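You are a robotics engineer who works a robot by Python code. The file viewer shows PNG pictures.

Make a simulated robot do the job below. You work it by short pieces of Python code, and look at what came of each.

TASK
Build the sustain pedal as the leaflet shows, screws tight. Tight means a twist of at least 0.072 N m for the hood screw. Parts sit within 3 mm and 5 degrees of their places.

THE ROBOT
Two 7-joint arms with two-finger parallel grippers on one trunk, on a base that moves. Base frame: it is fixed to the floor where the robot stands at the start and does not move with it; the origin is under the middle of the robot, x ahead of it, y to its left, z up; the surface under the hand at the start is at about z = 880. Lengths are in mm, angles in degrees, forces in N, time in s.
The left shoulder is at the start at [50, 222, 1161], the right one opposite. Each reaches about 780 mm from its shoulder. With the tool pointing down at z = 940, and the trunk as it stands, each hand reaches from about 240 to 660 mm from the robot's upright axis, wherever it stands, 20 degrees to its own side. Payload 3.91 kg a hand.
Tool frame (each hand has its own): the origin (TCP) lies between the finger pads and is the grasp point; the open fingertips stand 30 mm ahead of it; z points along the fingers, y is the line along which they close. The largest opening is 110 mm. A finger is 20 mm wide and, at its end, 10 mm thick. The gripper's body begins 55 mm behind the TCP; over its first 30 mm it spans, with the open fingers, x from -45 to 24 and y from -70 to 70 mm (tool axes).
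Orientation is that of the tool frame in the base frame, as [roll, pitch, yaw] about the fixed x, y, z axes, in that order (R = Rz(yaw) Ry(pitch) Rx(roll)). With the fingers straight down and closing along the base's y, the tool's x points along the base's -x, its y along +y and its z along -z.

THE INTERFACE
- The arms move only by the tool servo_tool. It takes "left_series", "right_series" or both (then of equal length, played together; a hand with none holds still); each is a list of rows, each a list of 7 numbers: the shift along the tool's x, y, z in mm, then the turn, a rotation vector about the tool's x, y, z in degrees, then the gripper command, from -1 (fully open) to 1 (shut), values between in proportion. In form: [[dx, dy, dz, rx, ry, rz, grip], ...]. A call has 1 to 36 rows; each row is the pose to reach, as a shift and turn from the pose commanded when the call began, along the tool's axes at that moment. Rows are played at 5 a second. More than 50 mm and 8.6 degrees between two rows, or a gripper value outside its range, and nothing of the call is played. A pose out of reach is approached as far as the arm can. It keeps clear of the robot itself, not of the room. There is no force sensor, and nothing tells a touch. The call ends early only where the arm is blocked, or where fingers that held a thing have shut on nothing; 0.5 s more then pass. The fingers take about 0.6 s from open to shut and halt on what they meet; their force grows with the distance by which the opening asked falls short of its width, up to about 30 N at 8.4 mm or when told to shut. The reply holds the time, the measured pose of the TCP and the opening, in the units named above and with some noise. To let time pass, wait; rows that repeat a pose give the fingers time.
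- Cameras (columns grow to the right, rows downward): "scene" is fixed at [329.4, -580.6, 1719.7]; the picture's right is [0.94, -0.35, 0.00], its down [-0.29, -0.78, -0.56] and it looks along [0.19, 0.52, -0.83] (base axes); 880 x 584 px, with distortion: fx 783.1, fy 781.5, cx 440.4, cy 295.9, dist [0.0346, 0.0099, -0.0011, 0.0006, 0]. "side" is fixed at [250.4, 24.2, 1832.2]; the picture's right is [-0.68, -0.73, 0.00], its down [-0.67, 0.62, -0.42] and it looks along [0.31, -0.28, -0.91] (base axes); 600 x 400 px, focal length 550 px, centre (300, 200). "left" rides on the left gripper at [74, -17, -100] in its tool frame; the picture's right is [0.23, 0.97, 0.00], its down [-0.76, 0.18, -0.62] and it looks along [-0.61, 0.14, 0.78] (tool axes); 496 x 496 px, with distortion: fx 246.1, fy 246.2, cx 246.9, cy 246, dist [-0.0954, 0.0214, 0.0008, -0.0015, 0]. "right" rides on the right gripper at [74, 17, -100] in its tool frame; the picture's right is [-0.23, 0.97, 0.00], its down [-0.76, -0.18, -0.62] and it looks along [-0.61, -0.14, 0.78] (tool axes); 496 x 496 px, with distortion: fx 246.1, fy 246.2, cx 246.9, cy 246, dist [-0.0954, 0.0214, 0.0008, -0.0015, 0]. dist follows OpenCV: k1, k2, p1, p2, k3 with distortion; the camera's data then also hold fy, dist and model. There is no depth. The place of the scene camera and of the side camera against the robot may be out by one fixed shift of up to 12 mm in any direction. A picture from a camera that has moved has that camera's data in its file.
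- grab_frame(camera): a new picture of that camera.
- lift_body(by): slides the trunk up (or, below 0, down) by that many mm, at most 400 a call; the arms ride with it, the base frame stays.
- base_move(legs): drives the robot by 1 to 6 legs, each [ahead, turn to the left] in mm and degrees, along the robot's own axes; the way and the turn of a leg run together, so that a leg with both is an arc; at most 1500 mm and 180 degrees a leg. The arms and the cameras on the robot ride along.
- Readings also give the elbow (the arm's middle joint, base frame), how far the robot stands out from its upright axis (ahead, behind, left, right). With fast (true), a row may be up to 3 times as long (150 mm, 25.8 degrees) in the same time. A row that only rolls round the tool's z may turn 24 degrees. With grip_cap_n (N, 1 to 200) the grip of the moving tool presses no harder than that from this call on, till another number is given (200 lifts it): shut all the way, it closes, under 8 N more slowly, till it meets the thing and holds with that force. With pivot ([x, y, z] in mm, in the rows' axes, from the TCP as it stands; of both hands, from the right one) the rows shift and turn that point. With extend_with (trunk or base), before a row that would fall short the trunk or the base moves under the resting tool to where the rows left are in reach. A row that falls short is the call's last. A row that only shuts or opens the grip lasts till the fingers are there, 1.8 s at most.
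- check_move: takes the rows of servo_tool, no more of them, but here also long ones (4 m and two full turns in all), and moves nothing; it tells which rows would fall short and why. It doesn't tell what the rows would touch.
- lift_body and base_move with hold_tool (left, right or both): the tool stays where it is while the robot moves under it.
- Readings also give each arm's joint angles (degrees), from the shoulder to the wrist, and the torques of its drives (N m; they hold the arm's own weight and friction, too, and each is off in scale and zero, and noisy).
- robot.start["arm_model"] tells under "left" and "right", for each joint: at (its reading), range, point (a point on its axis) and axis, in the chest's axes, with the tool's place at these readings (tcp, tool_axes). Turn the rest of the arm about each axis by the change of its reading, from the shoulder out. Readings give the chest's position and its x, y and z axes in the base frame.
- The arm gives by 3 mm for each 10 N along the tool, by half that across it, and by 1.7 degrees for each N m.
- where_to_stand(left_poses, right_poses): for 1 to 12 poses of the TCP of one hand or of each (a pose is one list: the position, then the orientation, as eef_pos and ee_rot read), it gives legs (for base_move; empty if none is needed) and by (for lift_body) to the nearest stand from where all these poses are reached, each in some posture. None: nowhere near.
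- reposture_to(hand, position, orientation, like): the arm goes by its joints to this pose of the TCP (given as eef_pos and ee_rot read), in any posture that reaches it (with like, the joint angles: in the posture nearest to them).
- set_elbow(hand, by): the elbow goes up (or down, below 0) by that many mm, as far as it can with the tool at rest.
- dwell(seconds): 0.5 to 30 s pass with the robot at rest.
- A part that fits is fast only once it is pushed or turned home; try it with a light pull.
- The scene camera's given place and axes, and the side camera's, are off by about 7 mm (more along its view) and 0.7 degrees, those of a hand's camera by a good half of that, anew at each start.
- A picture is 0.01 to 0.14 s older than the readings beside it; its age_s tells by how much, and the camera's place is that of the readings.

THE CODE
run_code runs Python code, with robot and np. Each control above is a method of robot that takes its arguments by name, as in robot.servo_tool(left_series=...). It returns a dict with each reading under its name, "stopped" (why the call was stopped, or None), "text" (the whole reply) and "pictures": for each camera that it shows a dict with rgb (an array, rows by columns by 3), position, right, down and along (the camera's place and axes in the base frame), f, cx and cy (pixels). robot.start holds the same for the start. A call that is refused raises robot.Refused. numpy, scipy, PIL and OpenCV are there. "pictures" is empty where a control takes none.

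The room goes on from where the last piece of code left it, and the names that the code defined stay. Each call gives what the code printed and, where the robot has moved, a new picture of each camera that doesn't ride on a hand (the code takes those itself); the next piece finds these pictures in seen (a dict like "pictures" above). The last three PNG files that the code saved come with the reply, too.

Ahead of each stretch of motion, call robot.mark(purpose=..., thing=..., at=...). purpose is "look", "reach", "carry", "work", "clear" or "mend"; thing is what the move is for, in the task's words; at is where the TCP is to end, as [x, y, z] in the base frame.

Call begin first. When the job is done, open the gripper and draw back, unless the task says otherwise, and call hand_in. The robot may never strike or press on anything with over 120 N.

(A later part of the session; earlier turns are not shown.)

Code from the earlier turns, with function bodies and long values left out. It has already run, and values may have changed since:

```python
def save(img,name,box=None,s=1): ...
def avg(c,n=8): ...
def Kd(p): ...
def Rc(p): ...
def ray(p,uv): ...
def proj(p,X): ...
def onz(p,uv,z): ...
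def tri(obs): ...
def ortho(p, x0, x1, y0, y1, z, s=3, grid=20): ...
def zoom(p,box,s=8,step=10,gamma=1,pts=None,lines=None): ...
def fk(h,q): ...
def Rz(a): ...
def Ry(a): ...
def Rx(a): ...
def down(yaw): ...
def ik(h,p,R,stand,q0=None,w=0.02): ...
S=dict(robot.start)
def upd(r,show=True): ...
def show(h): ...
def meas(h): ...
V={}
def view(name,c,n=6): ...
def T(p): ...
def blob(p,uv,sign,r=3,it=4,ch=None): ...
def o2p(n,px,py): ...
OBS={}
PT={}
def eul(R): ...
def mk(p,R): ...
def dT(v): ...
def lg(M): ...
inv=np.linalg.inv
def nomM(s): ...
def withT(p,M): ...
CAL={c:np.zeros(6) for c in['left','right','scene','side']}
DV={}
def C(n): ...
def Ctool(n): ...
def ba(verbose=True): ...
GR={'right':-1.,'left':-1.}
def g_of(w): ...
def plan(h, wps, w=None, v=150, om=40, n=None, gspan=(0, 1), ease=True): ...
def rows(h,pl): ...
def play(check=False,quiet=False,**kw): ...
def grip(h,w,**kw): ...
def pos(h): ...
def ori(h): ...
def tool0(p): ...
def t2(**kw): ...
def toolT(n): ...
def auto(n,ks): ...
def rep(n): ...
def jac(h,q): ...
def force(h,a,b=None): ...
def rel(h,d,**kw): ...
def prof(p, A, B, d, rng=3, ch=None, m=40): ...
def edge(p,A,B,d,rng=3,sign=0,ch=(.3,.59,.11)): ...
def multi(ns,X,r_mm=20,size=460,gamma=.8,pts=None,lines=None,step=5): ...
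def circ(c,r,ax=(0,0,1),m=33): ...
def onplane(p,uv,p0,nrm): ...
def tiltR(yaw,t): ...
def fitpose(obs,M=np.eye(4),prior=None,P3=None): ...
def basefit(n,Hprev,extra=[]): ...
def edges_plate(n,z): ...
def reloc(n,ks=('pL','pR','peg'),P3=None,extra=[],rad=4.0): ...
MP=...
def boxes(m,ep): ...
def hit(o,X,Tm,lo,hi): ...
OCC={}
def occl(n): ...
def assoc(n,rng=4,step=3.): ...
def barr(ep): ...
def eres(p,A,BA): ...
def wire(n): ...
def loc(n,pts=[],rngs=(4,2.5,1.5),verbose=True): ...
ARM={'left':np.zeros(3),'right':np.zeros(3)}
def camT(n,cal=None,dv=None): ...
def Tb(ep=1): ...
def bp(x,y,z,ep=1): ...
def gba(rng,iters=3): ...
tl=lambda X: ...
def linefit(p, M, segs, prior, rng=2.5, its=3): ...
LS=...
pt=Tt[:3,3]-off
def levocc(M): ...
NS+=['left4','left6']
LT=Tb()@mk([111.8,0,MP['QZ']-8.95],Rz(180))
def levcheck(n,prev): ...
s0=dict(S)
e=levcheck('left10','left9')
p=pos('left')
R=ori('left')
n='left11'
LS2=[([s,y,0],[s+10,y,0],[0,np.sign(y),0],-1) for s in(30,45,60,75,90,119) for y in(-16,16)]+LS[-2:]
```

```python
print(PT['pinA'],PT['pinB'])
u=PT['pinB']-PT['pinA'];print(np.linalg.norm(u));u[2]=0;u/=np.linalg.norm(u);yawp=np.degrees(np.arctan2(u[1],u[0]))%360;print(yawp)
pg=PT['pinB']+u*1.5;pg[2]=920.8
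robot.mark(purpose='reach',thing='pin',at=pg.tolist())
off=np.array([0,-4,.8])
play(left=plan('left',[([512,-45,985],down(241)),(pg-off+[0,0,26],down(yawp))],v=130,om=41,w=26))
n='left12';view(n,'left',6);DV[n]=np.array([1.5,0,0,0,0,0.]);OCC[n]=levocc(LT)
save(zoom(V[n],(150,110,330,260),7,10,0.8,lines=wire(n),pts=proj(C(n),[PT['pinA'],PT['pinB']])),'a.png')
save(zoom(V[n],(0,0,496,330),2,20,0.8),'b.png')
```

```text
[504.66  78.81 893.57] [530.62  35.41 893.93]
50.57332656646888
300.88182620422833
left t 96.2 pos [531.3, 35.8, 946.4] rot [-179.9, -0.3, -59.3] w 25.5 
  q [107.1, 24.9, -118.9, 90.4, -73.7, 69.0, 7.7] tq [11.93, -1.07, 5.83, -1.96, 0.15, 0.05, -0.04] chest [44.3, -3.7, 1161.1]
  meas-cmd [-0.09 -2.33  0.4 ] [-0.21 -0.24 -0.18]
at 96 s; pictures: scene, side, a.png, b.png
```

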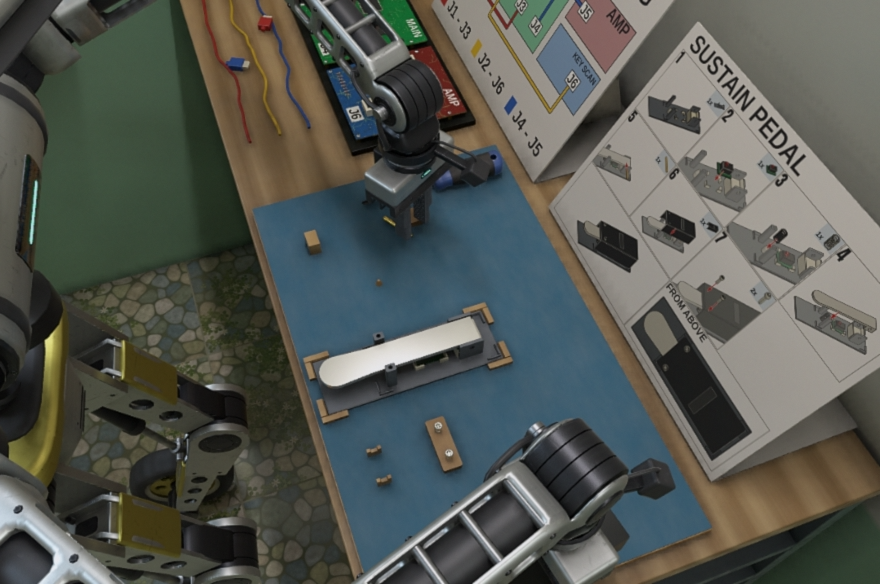

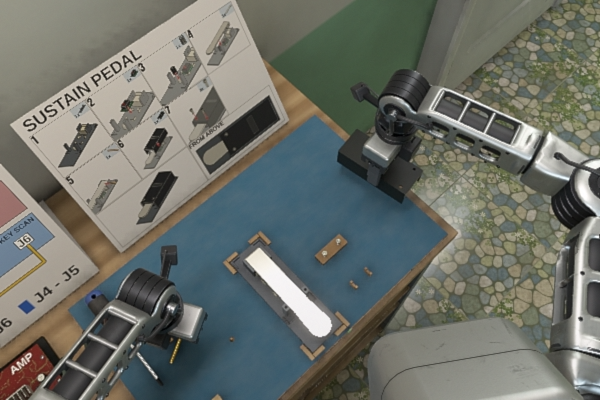

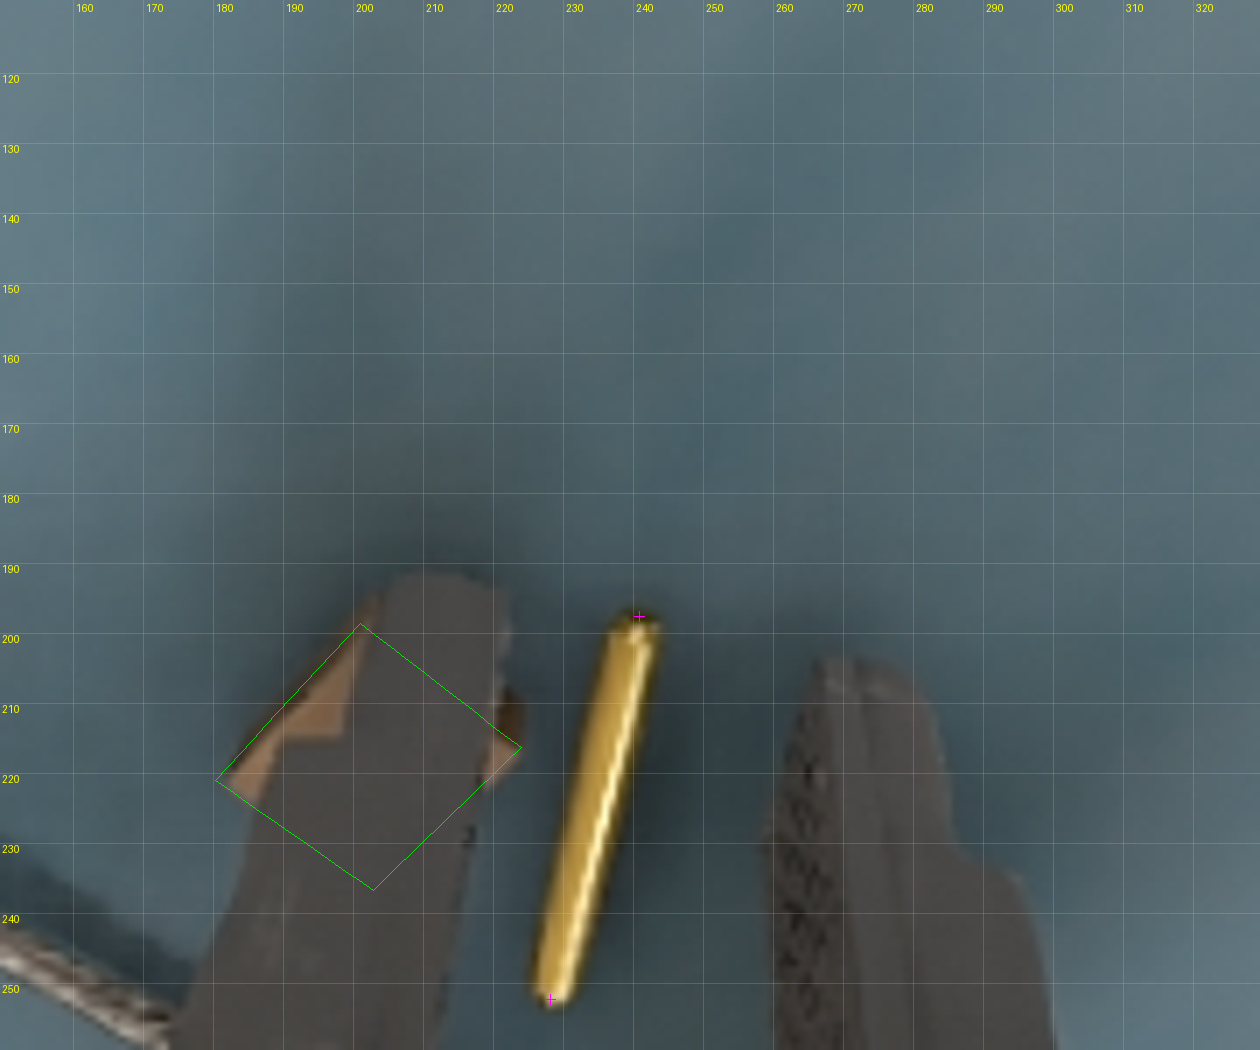

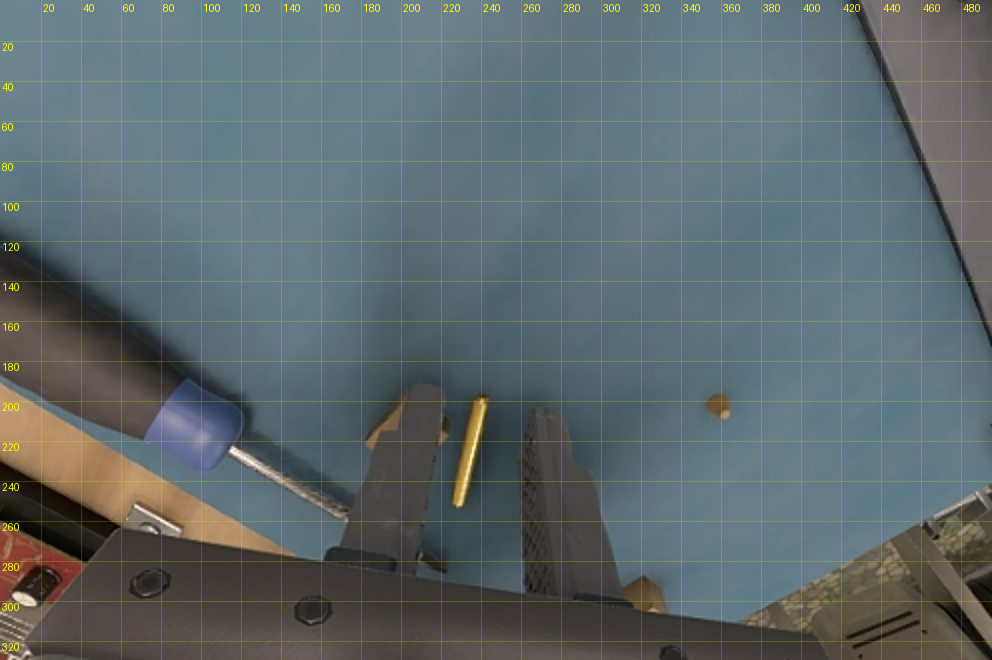

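```python
n='left12'
OBS[n,'pinB']=np.array([240.8,197.7]);OBS[n,'pinA']=np.array([228.3,252])
loc(n,[(PT[k],OBS[n,k],.5) for k in('pinA','pinB')]);rep(n)
Ti=inv(toolT(n)); tt=lambda X:(Ti@np.r_[X,1])[:3]
B_=onz(C(n),(240.8,197.7),893);A_=onz(C(n),(228.3,252),893);print(tt(B_),tt(A_),np.linalg.norm(B_-A_))
print('block corner',tt(onz(C(n),(224.3,216.7),MP['aZ'])),tt(onz(C(n),(202.3,199),MP['aZ'])))
u=B_-A_;u/=np.linalg.norm(u);yawp=np.degrees(np.arctan2(u[1],u[0]))%360;print(yawp)
Rg=down(yawp); tg=B_+u*.8+Rg[:,1]*1.3; tg[2]=932; d=tg-toolT(n)[:3,3];print(d)
Rcmd=Rg@toolT(n)[:3,:3].T@ori('left')
play(left=plan('left',[(pos('left')+d,Rcmd)],v=25,w=12.3,gspan=(0,.3)))
n='left13';view(n,'left',6);DV[n]=DV['left12'].copy();OCC[n]=levocc(LT)
save(zoom(V[n],(170,160,300,290),8,10,0.7,lines=wire(n),pts=proj(C(n),[A_,B_])),'a.png')
```

```text
left12 29 rms 0.71 dv [ 1.91 -0.4  -0.86 -0.2   0.05  0.1 ]
left12 BA [532.06  33.14 947.69] [179.83  -0.21 -59.29] -meas [ 0.76 -2.66  1.29] -cam [ 2.58 -3.21  0.5 ] -cmd [ 0.68 -4.98  1.69]
[-3.41 -0.14 54.68] [-53.89  -0.03  54.5 ] 50.47661822833203
block corner [-17.1   -9.    47.93] [ -6.57 -25.79  47.92]
300.82903633335997
[ -2.37   1.4  -15.69]
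left t 97.6 pos [530.8, 37.9, 929.5] rot [-179.9, -0.3, -59.3] w 12.6 
  q [105.4, 24.9, -119.7, 90.6, -75.2, 67.3, 8.2] tq [11.69, -1.4, 5.39, -1.26, 0.09, 0.1, 0.03] chest [44.3, -3.7, 1161.1]
  meas-cmd [ 1.78 -1.63 -0.81] [-0.47 -0.2  -0.3 ]
at 98 s; pictures: scene, side, a.png
```

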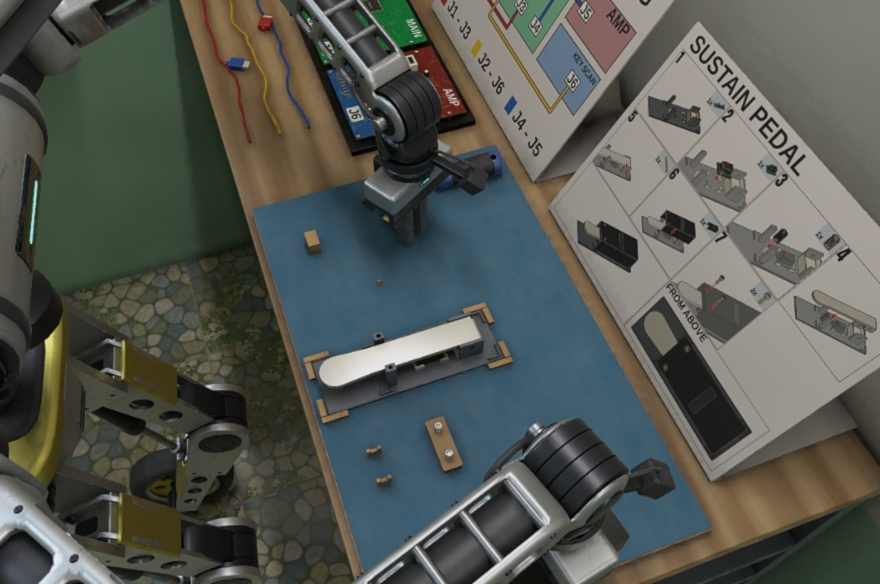

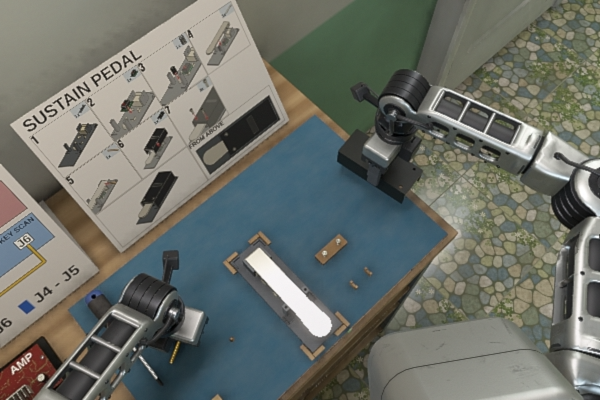

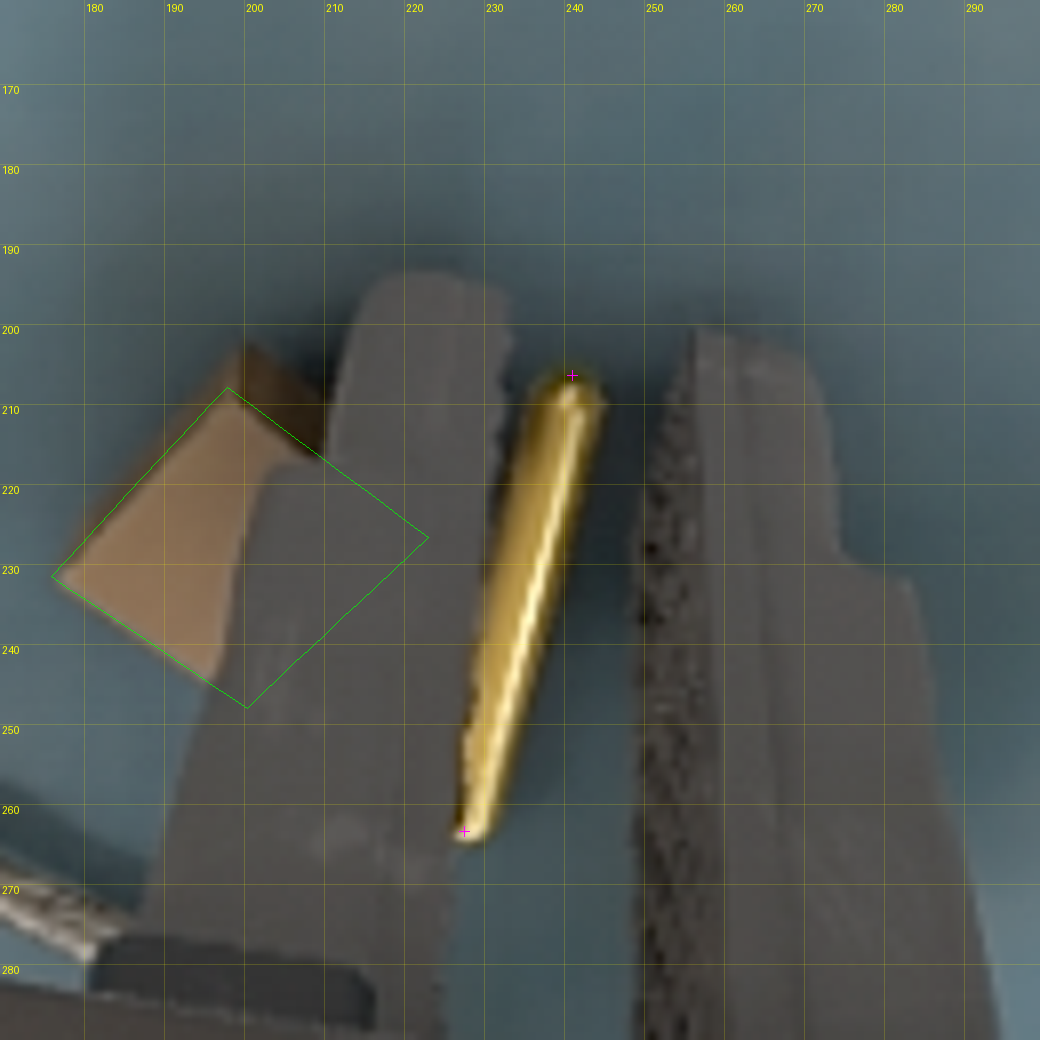

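```python
n='left13'
loc(n,[(A_,np.array([227.8,263.5]),.5),(B_,np.array([241,207.5]),.5)]);rep(n)
Ti=inv(toolT(n));print(tt(B_),tt(A_))
tg=B_+u*.8+Rg[:,1]*1.2; tg[2]=921.0; d=tg-toolT(n)[:3,3];print(d)
s0=dict(S);p=pos('left')
play(left=plan('left',[(p+d*[1,1,.2],None),(p+d,None)],v=14));print(force('left',s0))
n='left14';view(n,'left',6);DV[n]=DV['left13'].copy();OCC[n]=levocc(LT);loc(n);rep(n)
save(zoom(V[n],(170,160,300,290),8,10,0.7,lines=wire(n),pts=proj(C(n),[A_,B_])),'a.png')
```

```text
left13 16 rms 0.35 dv [ 2.5  -0.43 -0.66 -0.02  0.01  0.02]
left13 BA [531.28  34.46 931.22] [-179.9    -0.07  -59.18] -meas [ 0.48 -3.44  1.72] -cam [ 1.65 -3.95  0.26] -cmd [ 2.26 -5.06  0.91]
[-1.72  0.08 38.21] [-52.2    0.09  38.16]
[ -1.5    0.13 -10.22]
left t 99.0 pos [527.6, 37.1, 922.3] rot [180.0, -0.4, -59.3] w 12.6 
  q [104.7, 24.8, -120.1, 91.0, -76.0, 66.3, 8.9] tq [10.26, -0.62, 4.6, -2.09, -0.04, 0.1, -0.06] chest [44.0, -3.8, 1161.2]
  meas-cmd [ 0.08 -2.56  2.21] [-0.61 -0.17 -0.3 ]
[ 1.29  0.5  -2.69]
left14 10 rms 0.2 dv [ 2.38 -0.17 -1.42 -0.02  0.05 -0.  ]
left14 BA [528.37  33.82 923.12] [-179.96   -0.16  -59.14] -meas [ 0.77 -3.28  0.82] -cam [ 2.43 -2.89  1.63] -cmd [ 0.85 -5.84  3.03]
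at 99 s; pictures: scene, side, a.png
```

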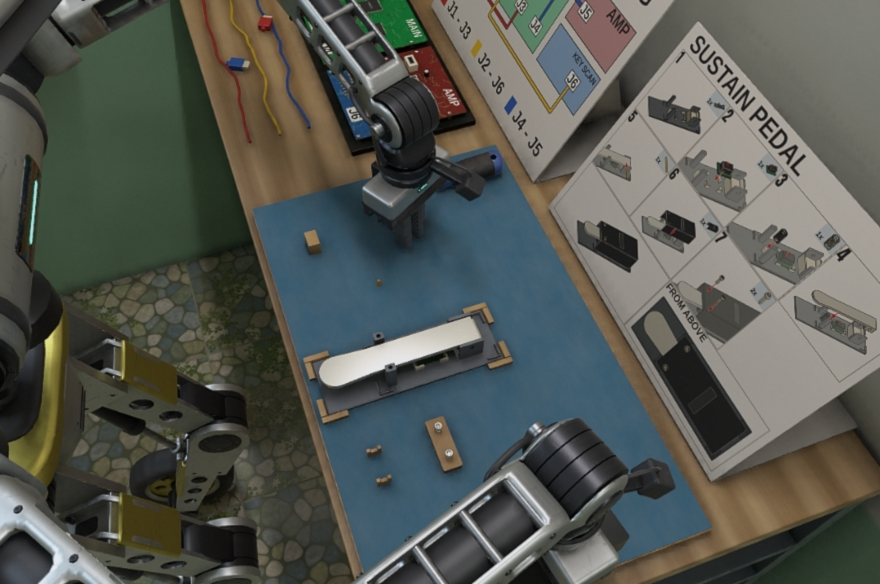

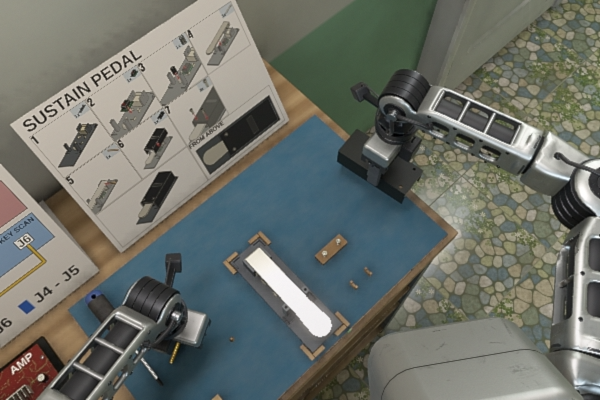

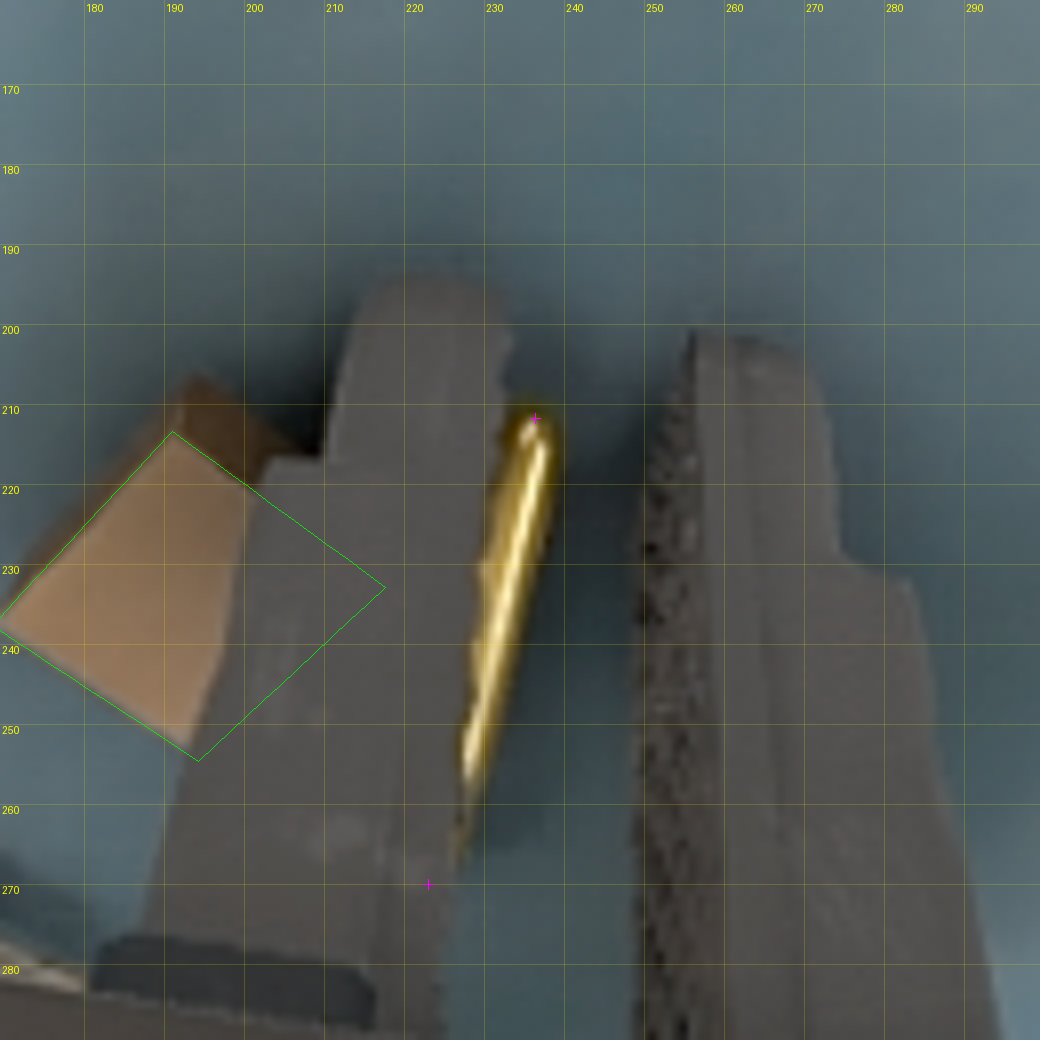

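```python
p=pos('left');R=ori('left')
play(left=[(mk(p+[0,0,1.6]-R[:,1]*.8,R),GR['left']),(mk(p+[0,0,2.0]-R[:,1]*1.3,R),GR['left']),(mk(p+[0,0,2.0]-R[:,1]*1.3,R),1.)],grip_cap_n=200)
print(force('left',s0))
n='left15';view(n,'left',6);DV[n]=DV['left13'].copy();OCC[n]=levocc(LT);loc(n);rep(n)
view('scene22','scene');view('side22','side')
save(zoom(V[n],(170,160,300,290),6,10,0.6,lines=wire(n),pts=proj(C(n),[A_,B_])),'a.png')
save(multi(['scene20','scene22','side22'],(A_+B_)/2,35,500,pts=[A_,B_]),'b.png')
```

```text
left t 99.9 pos [529.2, 37.2, 923.4] rot [-179.6, 0.1, -59.1] w 4.7 
  q [104.7, 24.4, -120.1, 90.4, -76.0, 66.9, 8.8] tq [12.48, -1.23, 5.45, -1.24, 0.14, 0.06, 0.05] chest [44.3, -3.7, 1161.1]
  meas-cmd [ 0.56 -3.13  1.31] [ 0.03 -0.25 -0.1 ]
[-0.11 -0.11  0.77]
left15 13 rms 0.19 dv [ 2.74 -0.6  -0.8  -0.01  0.02  0.01]
left15 BA [530.53  34.2  923.87] [-179.71    0.13  -59.07] -meas [ 1.33 -3.    0.47] -cam [ 2.04 -3.26  1.64] -cmd [ 1.89 -6.13  1.78]
at 100 s; pictures: scene, side, a.png, b.png
```

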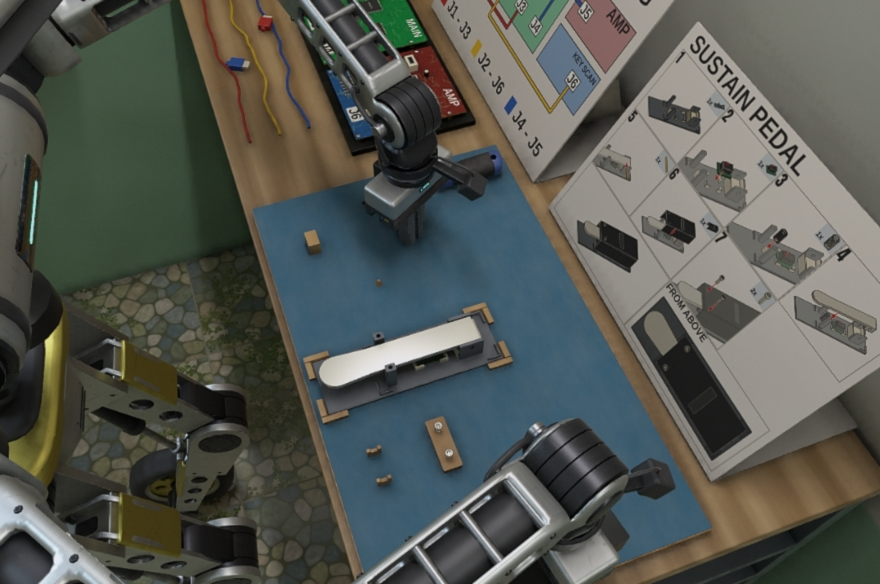

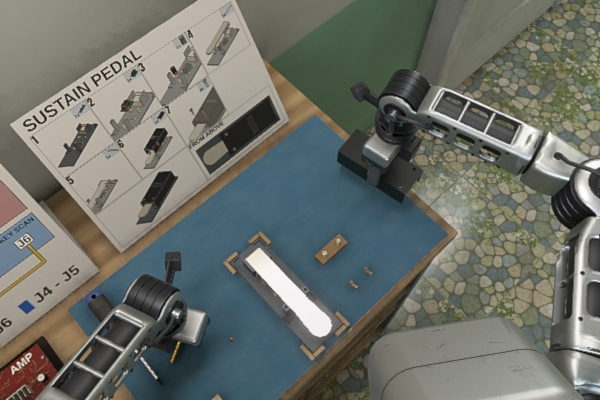

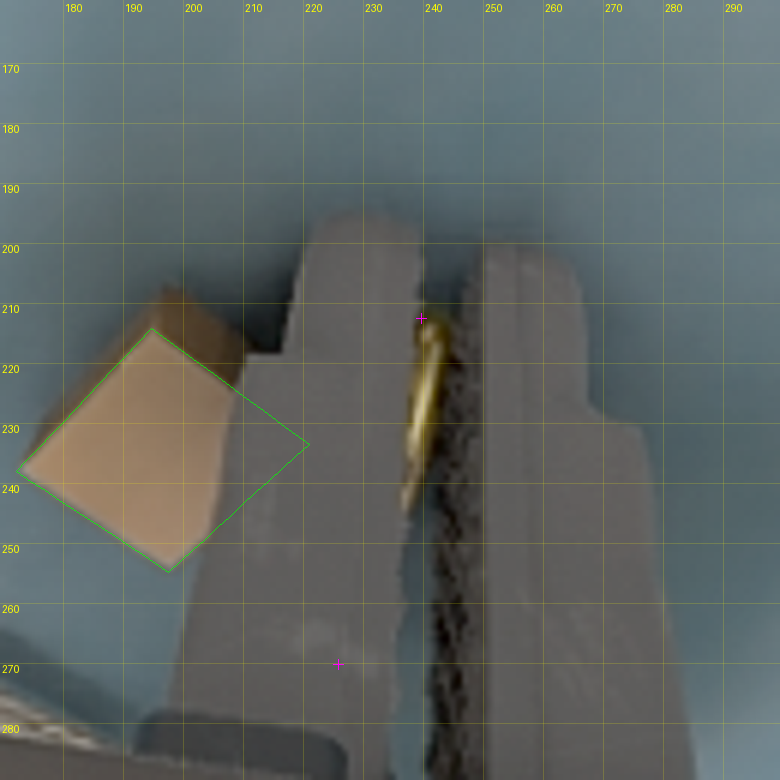

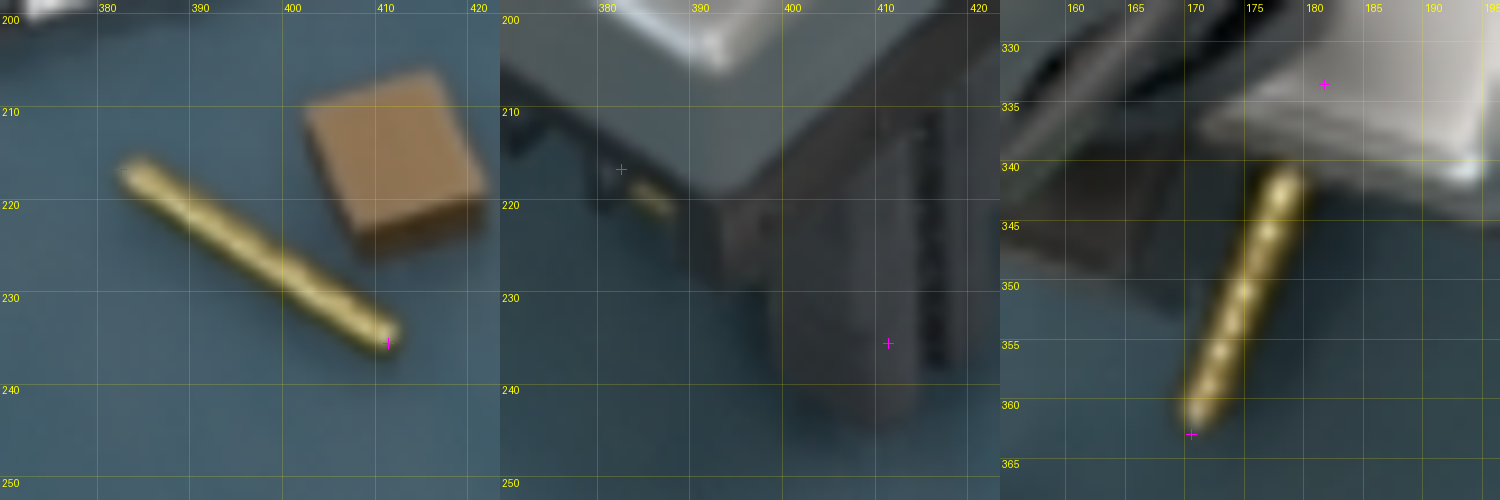

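```python
n='left15';Ti=inv(toolT(n))
pB=tt(onz(C(n),(241.5,213),893.8)); print(pB, tt(onz(C('side22'),(170.8,362.3),893.8)))
ptip=np.array([pB[0]-50.3,0,30.1])
Rin=Ry(-20)@down(270+MP['ba1']); hole=bp(99.8,-MP['CY1'],915.45); print(hole)
pin0=hole-Rin@ptip; print(pin0)
off=np.array([1,-5.5,1.])
robot.mark(purpose='carry',thing='pin',at=(pin0+[0,40,0]).tolist())
p=pos('left')
play(left=plan('left',[(p+[0,-1,16],None)],v=45))
view('left16','left',3)
a=V['left16']['rgb'][215:235,236:246].astype(float); print((a[...,0]-a[...,2]).mean())
assert S['left_width']>4.2 and (a[...,0]-a[...,2]).mean()>12
pl=plan('left',[(p+[-3,-30,50],down(296)),([524,-110,982],Ry(-11)@down(280)),(pin0-off+[0,0,28],Rin),(pin0-off+[0,-7,12],None),(pin0-off+[0,-7,0],None)],v=100,om=30)
play(left=pl,check=True)
save(zoom(V['left16'],(170,160,300,290),5,10,0.6),'a.png')
```

```text
[-0.98  0.38 30.07] [-50.81  -0.66  30.19]
[ 536.85 -161.25  915.45]
[ 526.66 -212.52  943.77]
left t 100.9 pos [529.8, 36.5, 938.7] rot [-179.6, 0.1, -59.2] w 4.7 
  q [106.2, 24.7, -119.1, 90.8, -74.9, 68.5, 8.5] tq [12.4, -0.76, 5.86, -2.05, 0.21, 0.15, -0.01] chest [44.3, -3.8, 1161.1]
  meas-cmd [ 1.16 -2.83  0.61] [ 0.03 -0.25 -0.2 ]
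27.48
17 every row is in reach
at 101 s; pictures: scene, side, a.png
```

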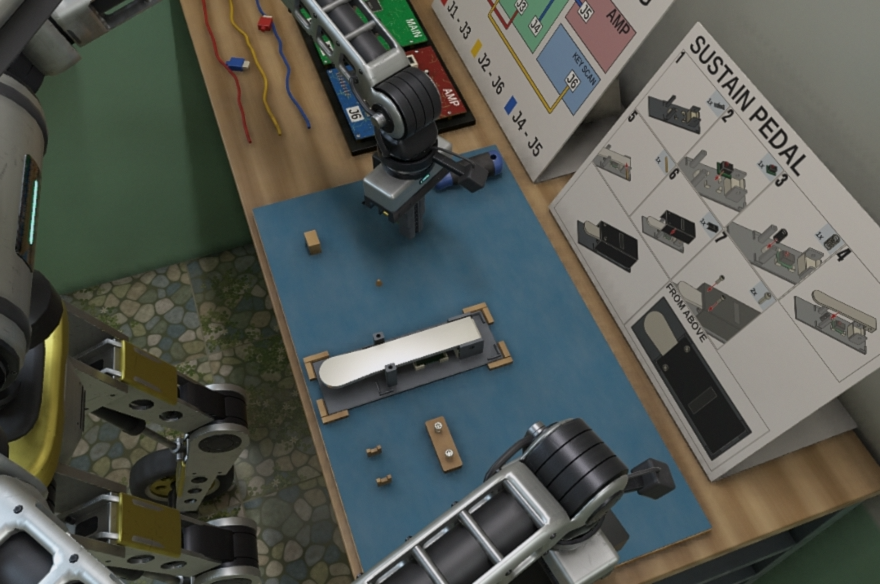

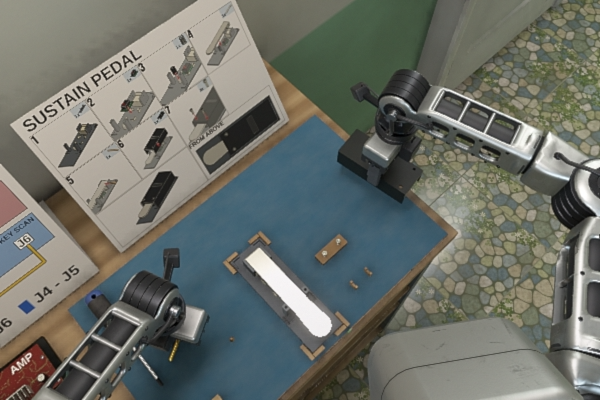

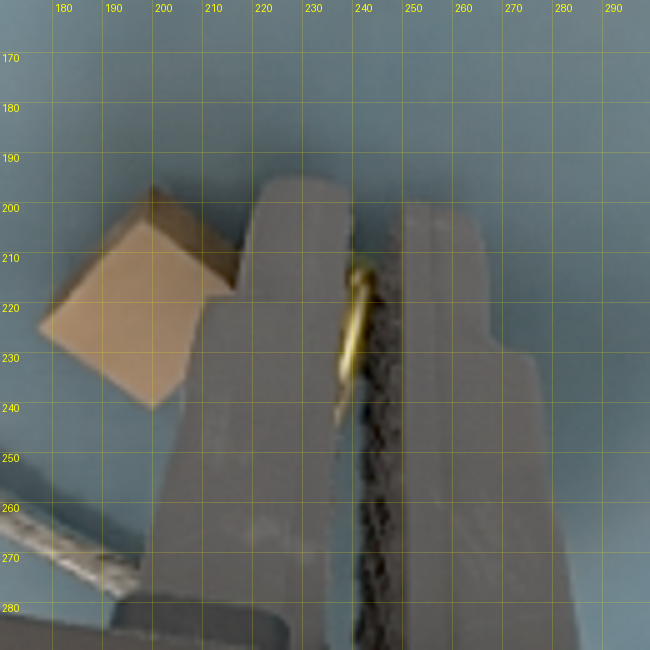

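```python
view('scene23','scene');view('side23','side')
play(left=pl)
n='left17';view(n,'left',6);DV[n]=np.array([1.5,-.5,0,0,0,0]);OCC[n]=levocc(LT)
view('scene24','scene');view('side24','side');view('right24','right',3)
save(zoom(V[n],(130,130,496,320),4,20,0.6,lines=wire(n),pts=proj(C(n),[hole])),'a.png')
Xa=(toolT(n)@np.r_[ptip,1])[:3];Xb=(toolT(n)@np.r_[pB,1])[:3]
save(multi(['scene24','side24'],hole-[0,15,0],45,700,.5,pts=[Xa,Xb,hole]),'b.png')
```

```text
left t 104.7 pos [524.8, -216.1, 945.1] rot [-160.0, -0.1, -89.9] w 4.7 
  q [99.9, -20.7, -116.2, 52.9, -84.5, 69.0, -7.3] tq [11.77, 0.75, 3.9, -2.39, -0.22, -0.1, 0.02] chest [44.3, -3.7, 1160.8]
  meas-cmd [-0.86 -2.08  2.33] [-0.06 -0.   -0.01]
at 105 s; pictures: scene, side, a.png, b.png
```

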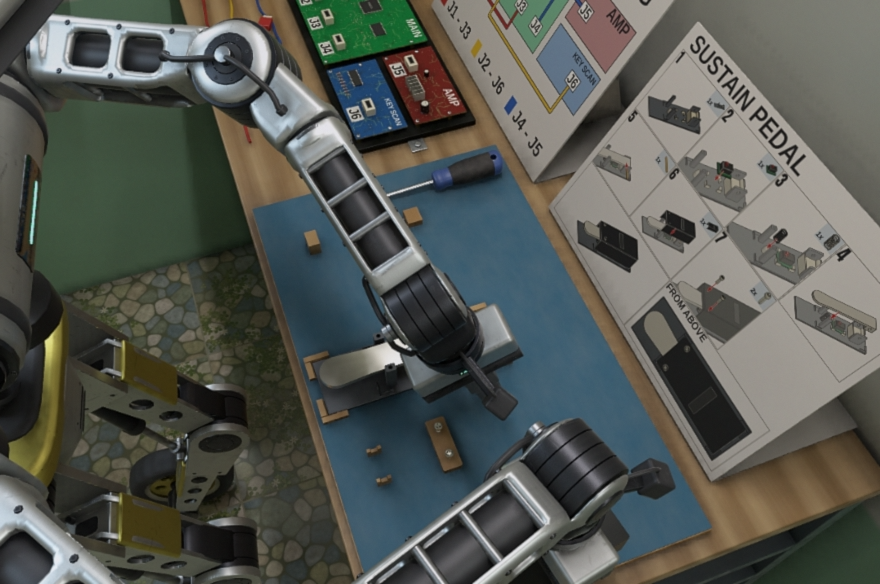

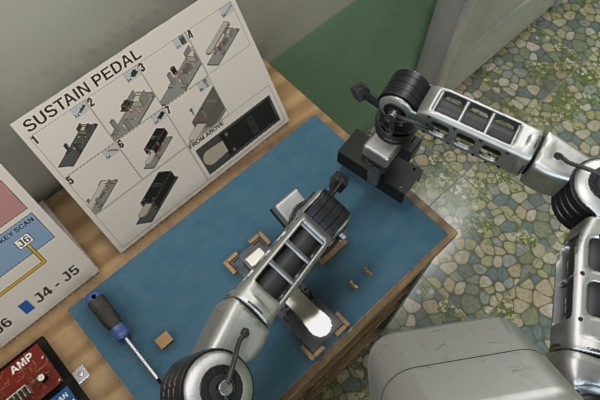

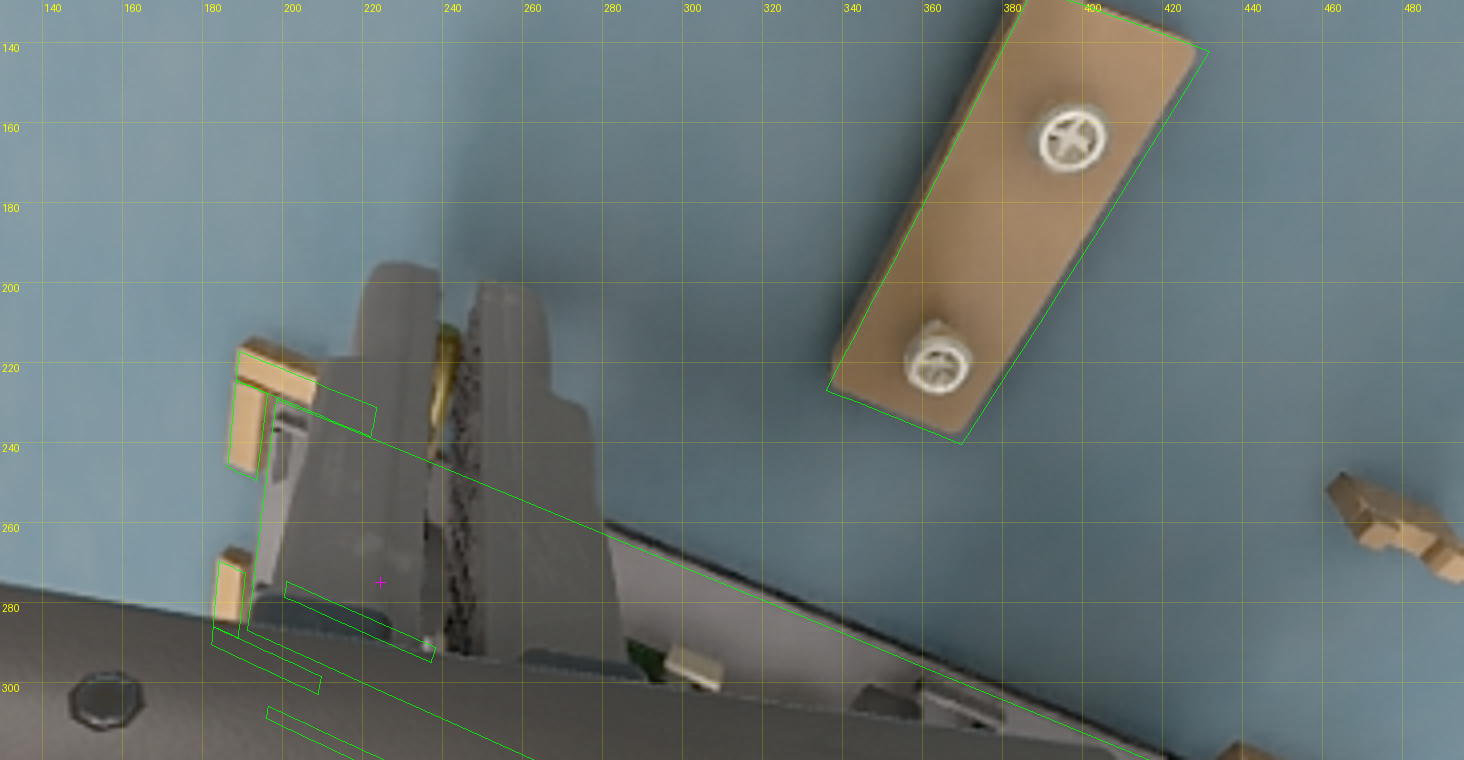

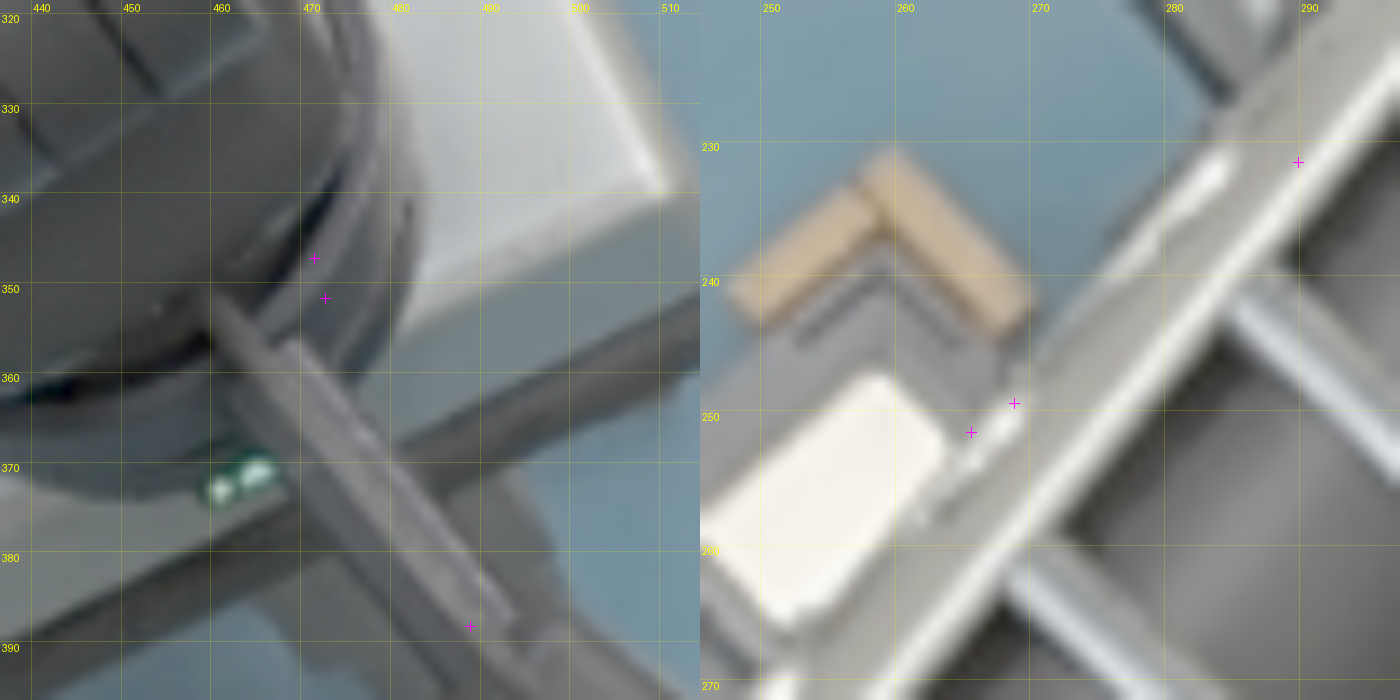

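```python
loc('left17');
NS+=['left9','left11','left12','left17']
for k,s_,uv in(('pL',1,(317,129)),('pR',-1,(218.5,105))): OBS['left9',k]=blob(V['left9'],uv,-1,9,8)
for rg in(2,1.5): o=gba(rg,2)
print(o);print(CAL,ARM)
for k in['left4','left9','left12','left17']: rep(k)
loc('left15');rep('left15')
Tbi=inv(Tb());yv=Tb()[:3,1]
print(tl(onplane(C('right15'),(398.5,142),bp(0,MP['CY1'],0),yv)),tl(onplane(C('right17'),(387,127),bp(0,MP['CY1'],0),yv)),tl(onplane(C('right15'),(388,196.7),bp(0,-MP['CY0'],0),yv)),tl(onplane(C('left4'),(402.7,205.8),bp(0,MP['CY0'],0),yv)),tl(onplane(C('left3'),(367,192.5),bp(0,MP['CY0'],0),yv)))
print(PT['pinA'],PT['pinB'])
def pinrep(n):
    Xa=(toolT(n)@np.r_[ptip,1])[:3];Xb=(toolT(n)@np.r_[ptip+[50.3,0,0],1])[:3]; print('tip',tl(Xa),'tail',tl(Xb)); return tl(Xa),tl(Xb)
pinrep('left17'); print(proj(C('right24'),hole))
loc('left16');Ti=inv(toolT('left16'))
X=(toolT('left16')@np.r_[ptip,1])[:3]
save(multi(['side23','scene23'],X,25,500,.6,pts=[X,(toolT('left16')@np.r_[ptip+[30,0,0],1])[:3]]),'b.png')
A=assoc('left17',1.5)
save(zoom(V['left17'],(160,110,496,320),4,20,0.6,lines=wire('left17'),pts=A['uv']),'a.png')
```

```text
left17 73 rms 0.6 dv [ 0.76 -0.   -0.61 -0.04 -0.06 -0.03]
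n 4291 med 0.2392394980589578
n 4086 med 0.2206666743050193
{'MZ': '890.55+-2.00', 'jx': '464.65+-0.38', 'jy': '-140.00+-0.39', 'JL': '116.38+-0.19', 'JW': '44.52+-0.09', 'JZ': '895.72+-0.44', 'JA': '30.28+-0.13', 'JB': '30.11+-0.12', 'JT': '7.10+-2.00', 'bx0': '436.79+-0.37', 'by0': '-140.02+-0.39', 'ba0': '-0.01+-0.04', 'bx1': '437.00+-0.37', 'by1': '-140.41+-0.39', 'ba1': '0.11+-0.03', 'P0': '-79.80+-0.19', 'P1': '135.48+-0.25', 'PW': '35.57+-0.07', 'PZ': '893.86+-0.46', 'CX0': '84.58+-0.16', 'CX1': '114.75+-0.21', 'CY0': '16.75+-0.06', 'CY1': '21.02+-0.05', 'CZ': '924.57+-0.43', 'QX': '5.69+-0.05', 'QY': '4.45+-0.05', 'QC': '21.93+-0.04', 'QZ': '932.48+-0.42', 'r': '0.52+-0.16', 'hx': '466.74+-0.38', 'hy': '-254.71+-0.43', 'hX': '11.19+-0.05', 'hY': '31.08+-0.09', 'hZ': '898.85+-0.45', 'ax': '541.40+-0.44', 'ay': '64.41+-0.54', 'aX': '10.17+-0.10', 'aY': '12.15+-0.12', 'aZ': '899.26+-0.56', 'cx': '404.28+-0.42', 'cy': '64.17+-0.52', 'cX': '7.50+-0.14', 'cY': '12.12+-0.16', 'cZ': '909.53+-0.59'}
{'left': array([ 4.39, -0.47, -0.84,  0.04, -0.39,  0.08]), 'right': array([ 1.76, -0.6 ,  1.21,  0.28, -0.09, -0.09]), 'scene': array([ 5.02, -0.81, 13.09, -0.16,  0.38, -0.42]), 'side': array([ -2.16, -15.36,   2.1 ,  -0.02,   0.25,   0.01])} {'left': array([-0.31, -2.37,  0.6 ]), 'right': array([0., 0., 0.])}
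left4 BA [610.97 -80.98 923.06] [179.83   0.12 -85.02] -meas [ 0.27 -2.78 -0.44] -cam [ 0.95 -2.74  0.35] -cmd [ 1.41 -5.1   0.17]
left9 BA [ 495.34 -141.05  943.68] [-179.75   -2.83  179.7 ] -meas [-1.16 -1.75  0.58] -cam [-1.84 -0.96 -0.24] -cmd [-0.32 -3.78  2.22]
left12 BA [532.12  33.07 947.43] [179.96  -0.19 -59.22] -meas [ 0.82 -2.73  1.03] -cam [ 2.63 -3.28  0.24] -cmd [ 0.74 -5.05  1.43]
left17 BA [ 524.8  -218.24  945.07] [-160.04   -0.08  -89.84] -meas [-0.   -2.14 -0.03] -cam [-0.32 -1.84 -0.61] -cmd [-0.86 -4.22  2.3 ]
left15 12 rms 0.15 dv [ 2.68 -0.89 -0.32 -0.01  0.03  0.01]
left15 BA [530.66  34.3  923.56] [-179.71    0.13  -59.07] -meas [ 1.46 -2.9   0.16] -cam [ 2.17 -3.16  1.33] -cmd [ 2.02 -6.03  1.47]
[ 99.56  21.02 915.76] [100.18  21.02 915.23] [ 99.57 -16.75 915.34] [100.04  16.75 916.24] [ 99.51  16.75 915.43]
[504.77  78.98 893.16] [530.76  35.55 893.52]
tip [ 97.89 -26.74 916.7 ] tail [ 97.93 -77.04 916.78]
[-91.62 160.03]
left16 21 rms 0.25 dv [ 2.8  -0.63 -0.01 -0.02  0.04  0.06]
at 105 s; pictures: b.png, a.png
```

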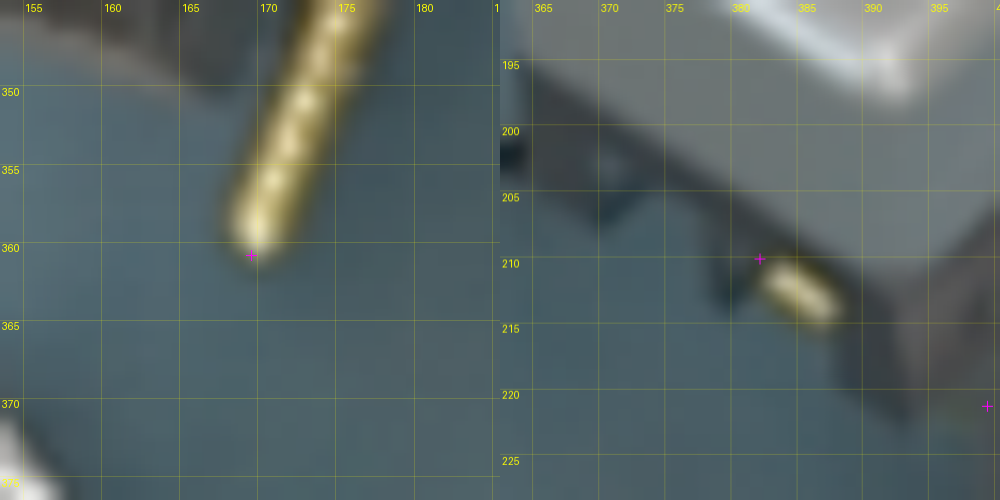

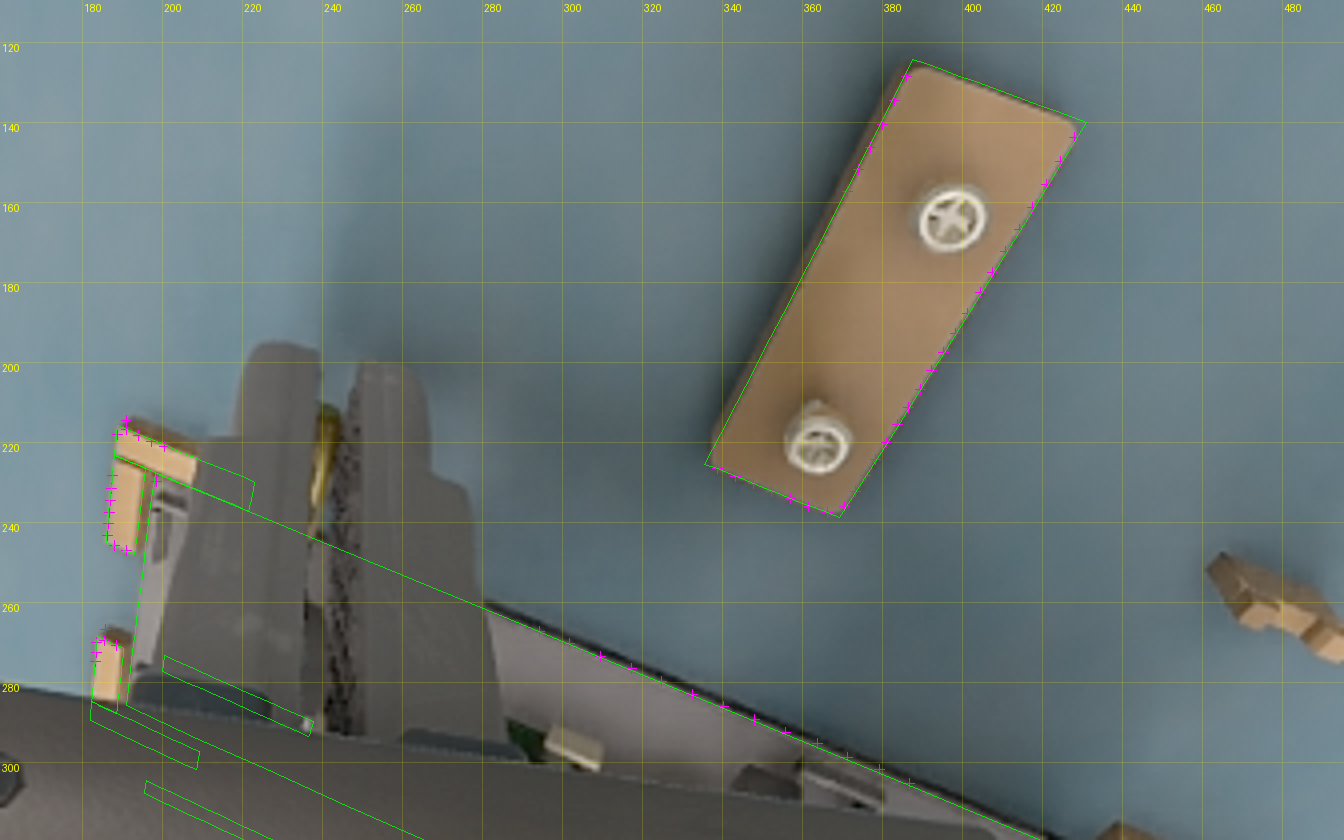

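```python
HZ=915.5;HX=99.7
def pinview(n,prev):
    view(n,'left',4);DV[n]=np.array([.7,0,0,0,0,0]);OCC[n]=levocc(LT);loc(n);rep(n);return pinrep(n)
robot.mark(purpose='work',thing='pin',at=(pin0+[0,40,0]).tolist())
rel('left',np.array([1.8,4.0,-1.2]),v=10)
a,b=pinview('left18','left17')
```

```text
left t 105.6 pos [527.8, -211.5, 943.2] rot [-160.0, -0.1, -89.9] w 4.7 
  q [99.9, -20.0, -116.3, 53.6, -84.7, 68.7, -7.2] tq [11.56, 0.14, 4.2, -3.18, -0.15, 0.05, -0.01] chest [44.3, -3.7, 1160.8]
  meas-cmd [ 0.34 -1.48  1.63] [-0.06 -0.   -0.01]
left18 89 rms 0.5 dv [ 1.33 -0.18 -0.51 -0.08 -0.04 -0.05]
left18 BA [ 527.08 -214.69  943.7 ] [-160.09   -0.08  -89.82] -meas [-0.72 -3.19  0.5 ] -cam [ 0.58 -2.76  0.45] -cmd [-0.38 -4.67  2.13]
tip [100.13 -23.19 915.33] tail [100.2  -73.49 915.4 ]
at 106 s; pictures: scene, side
```

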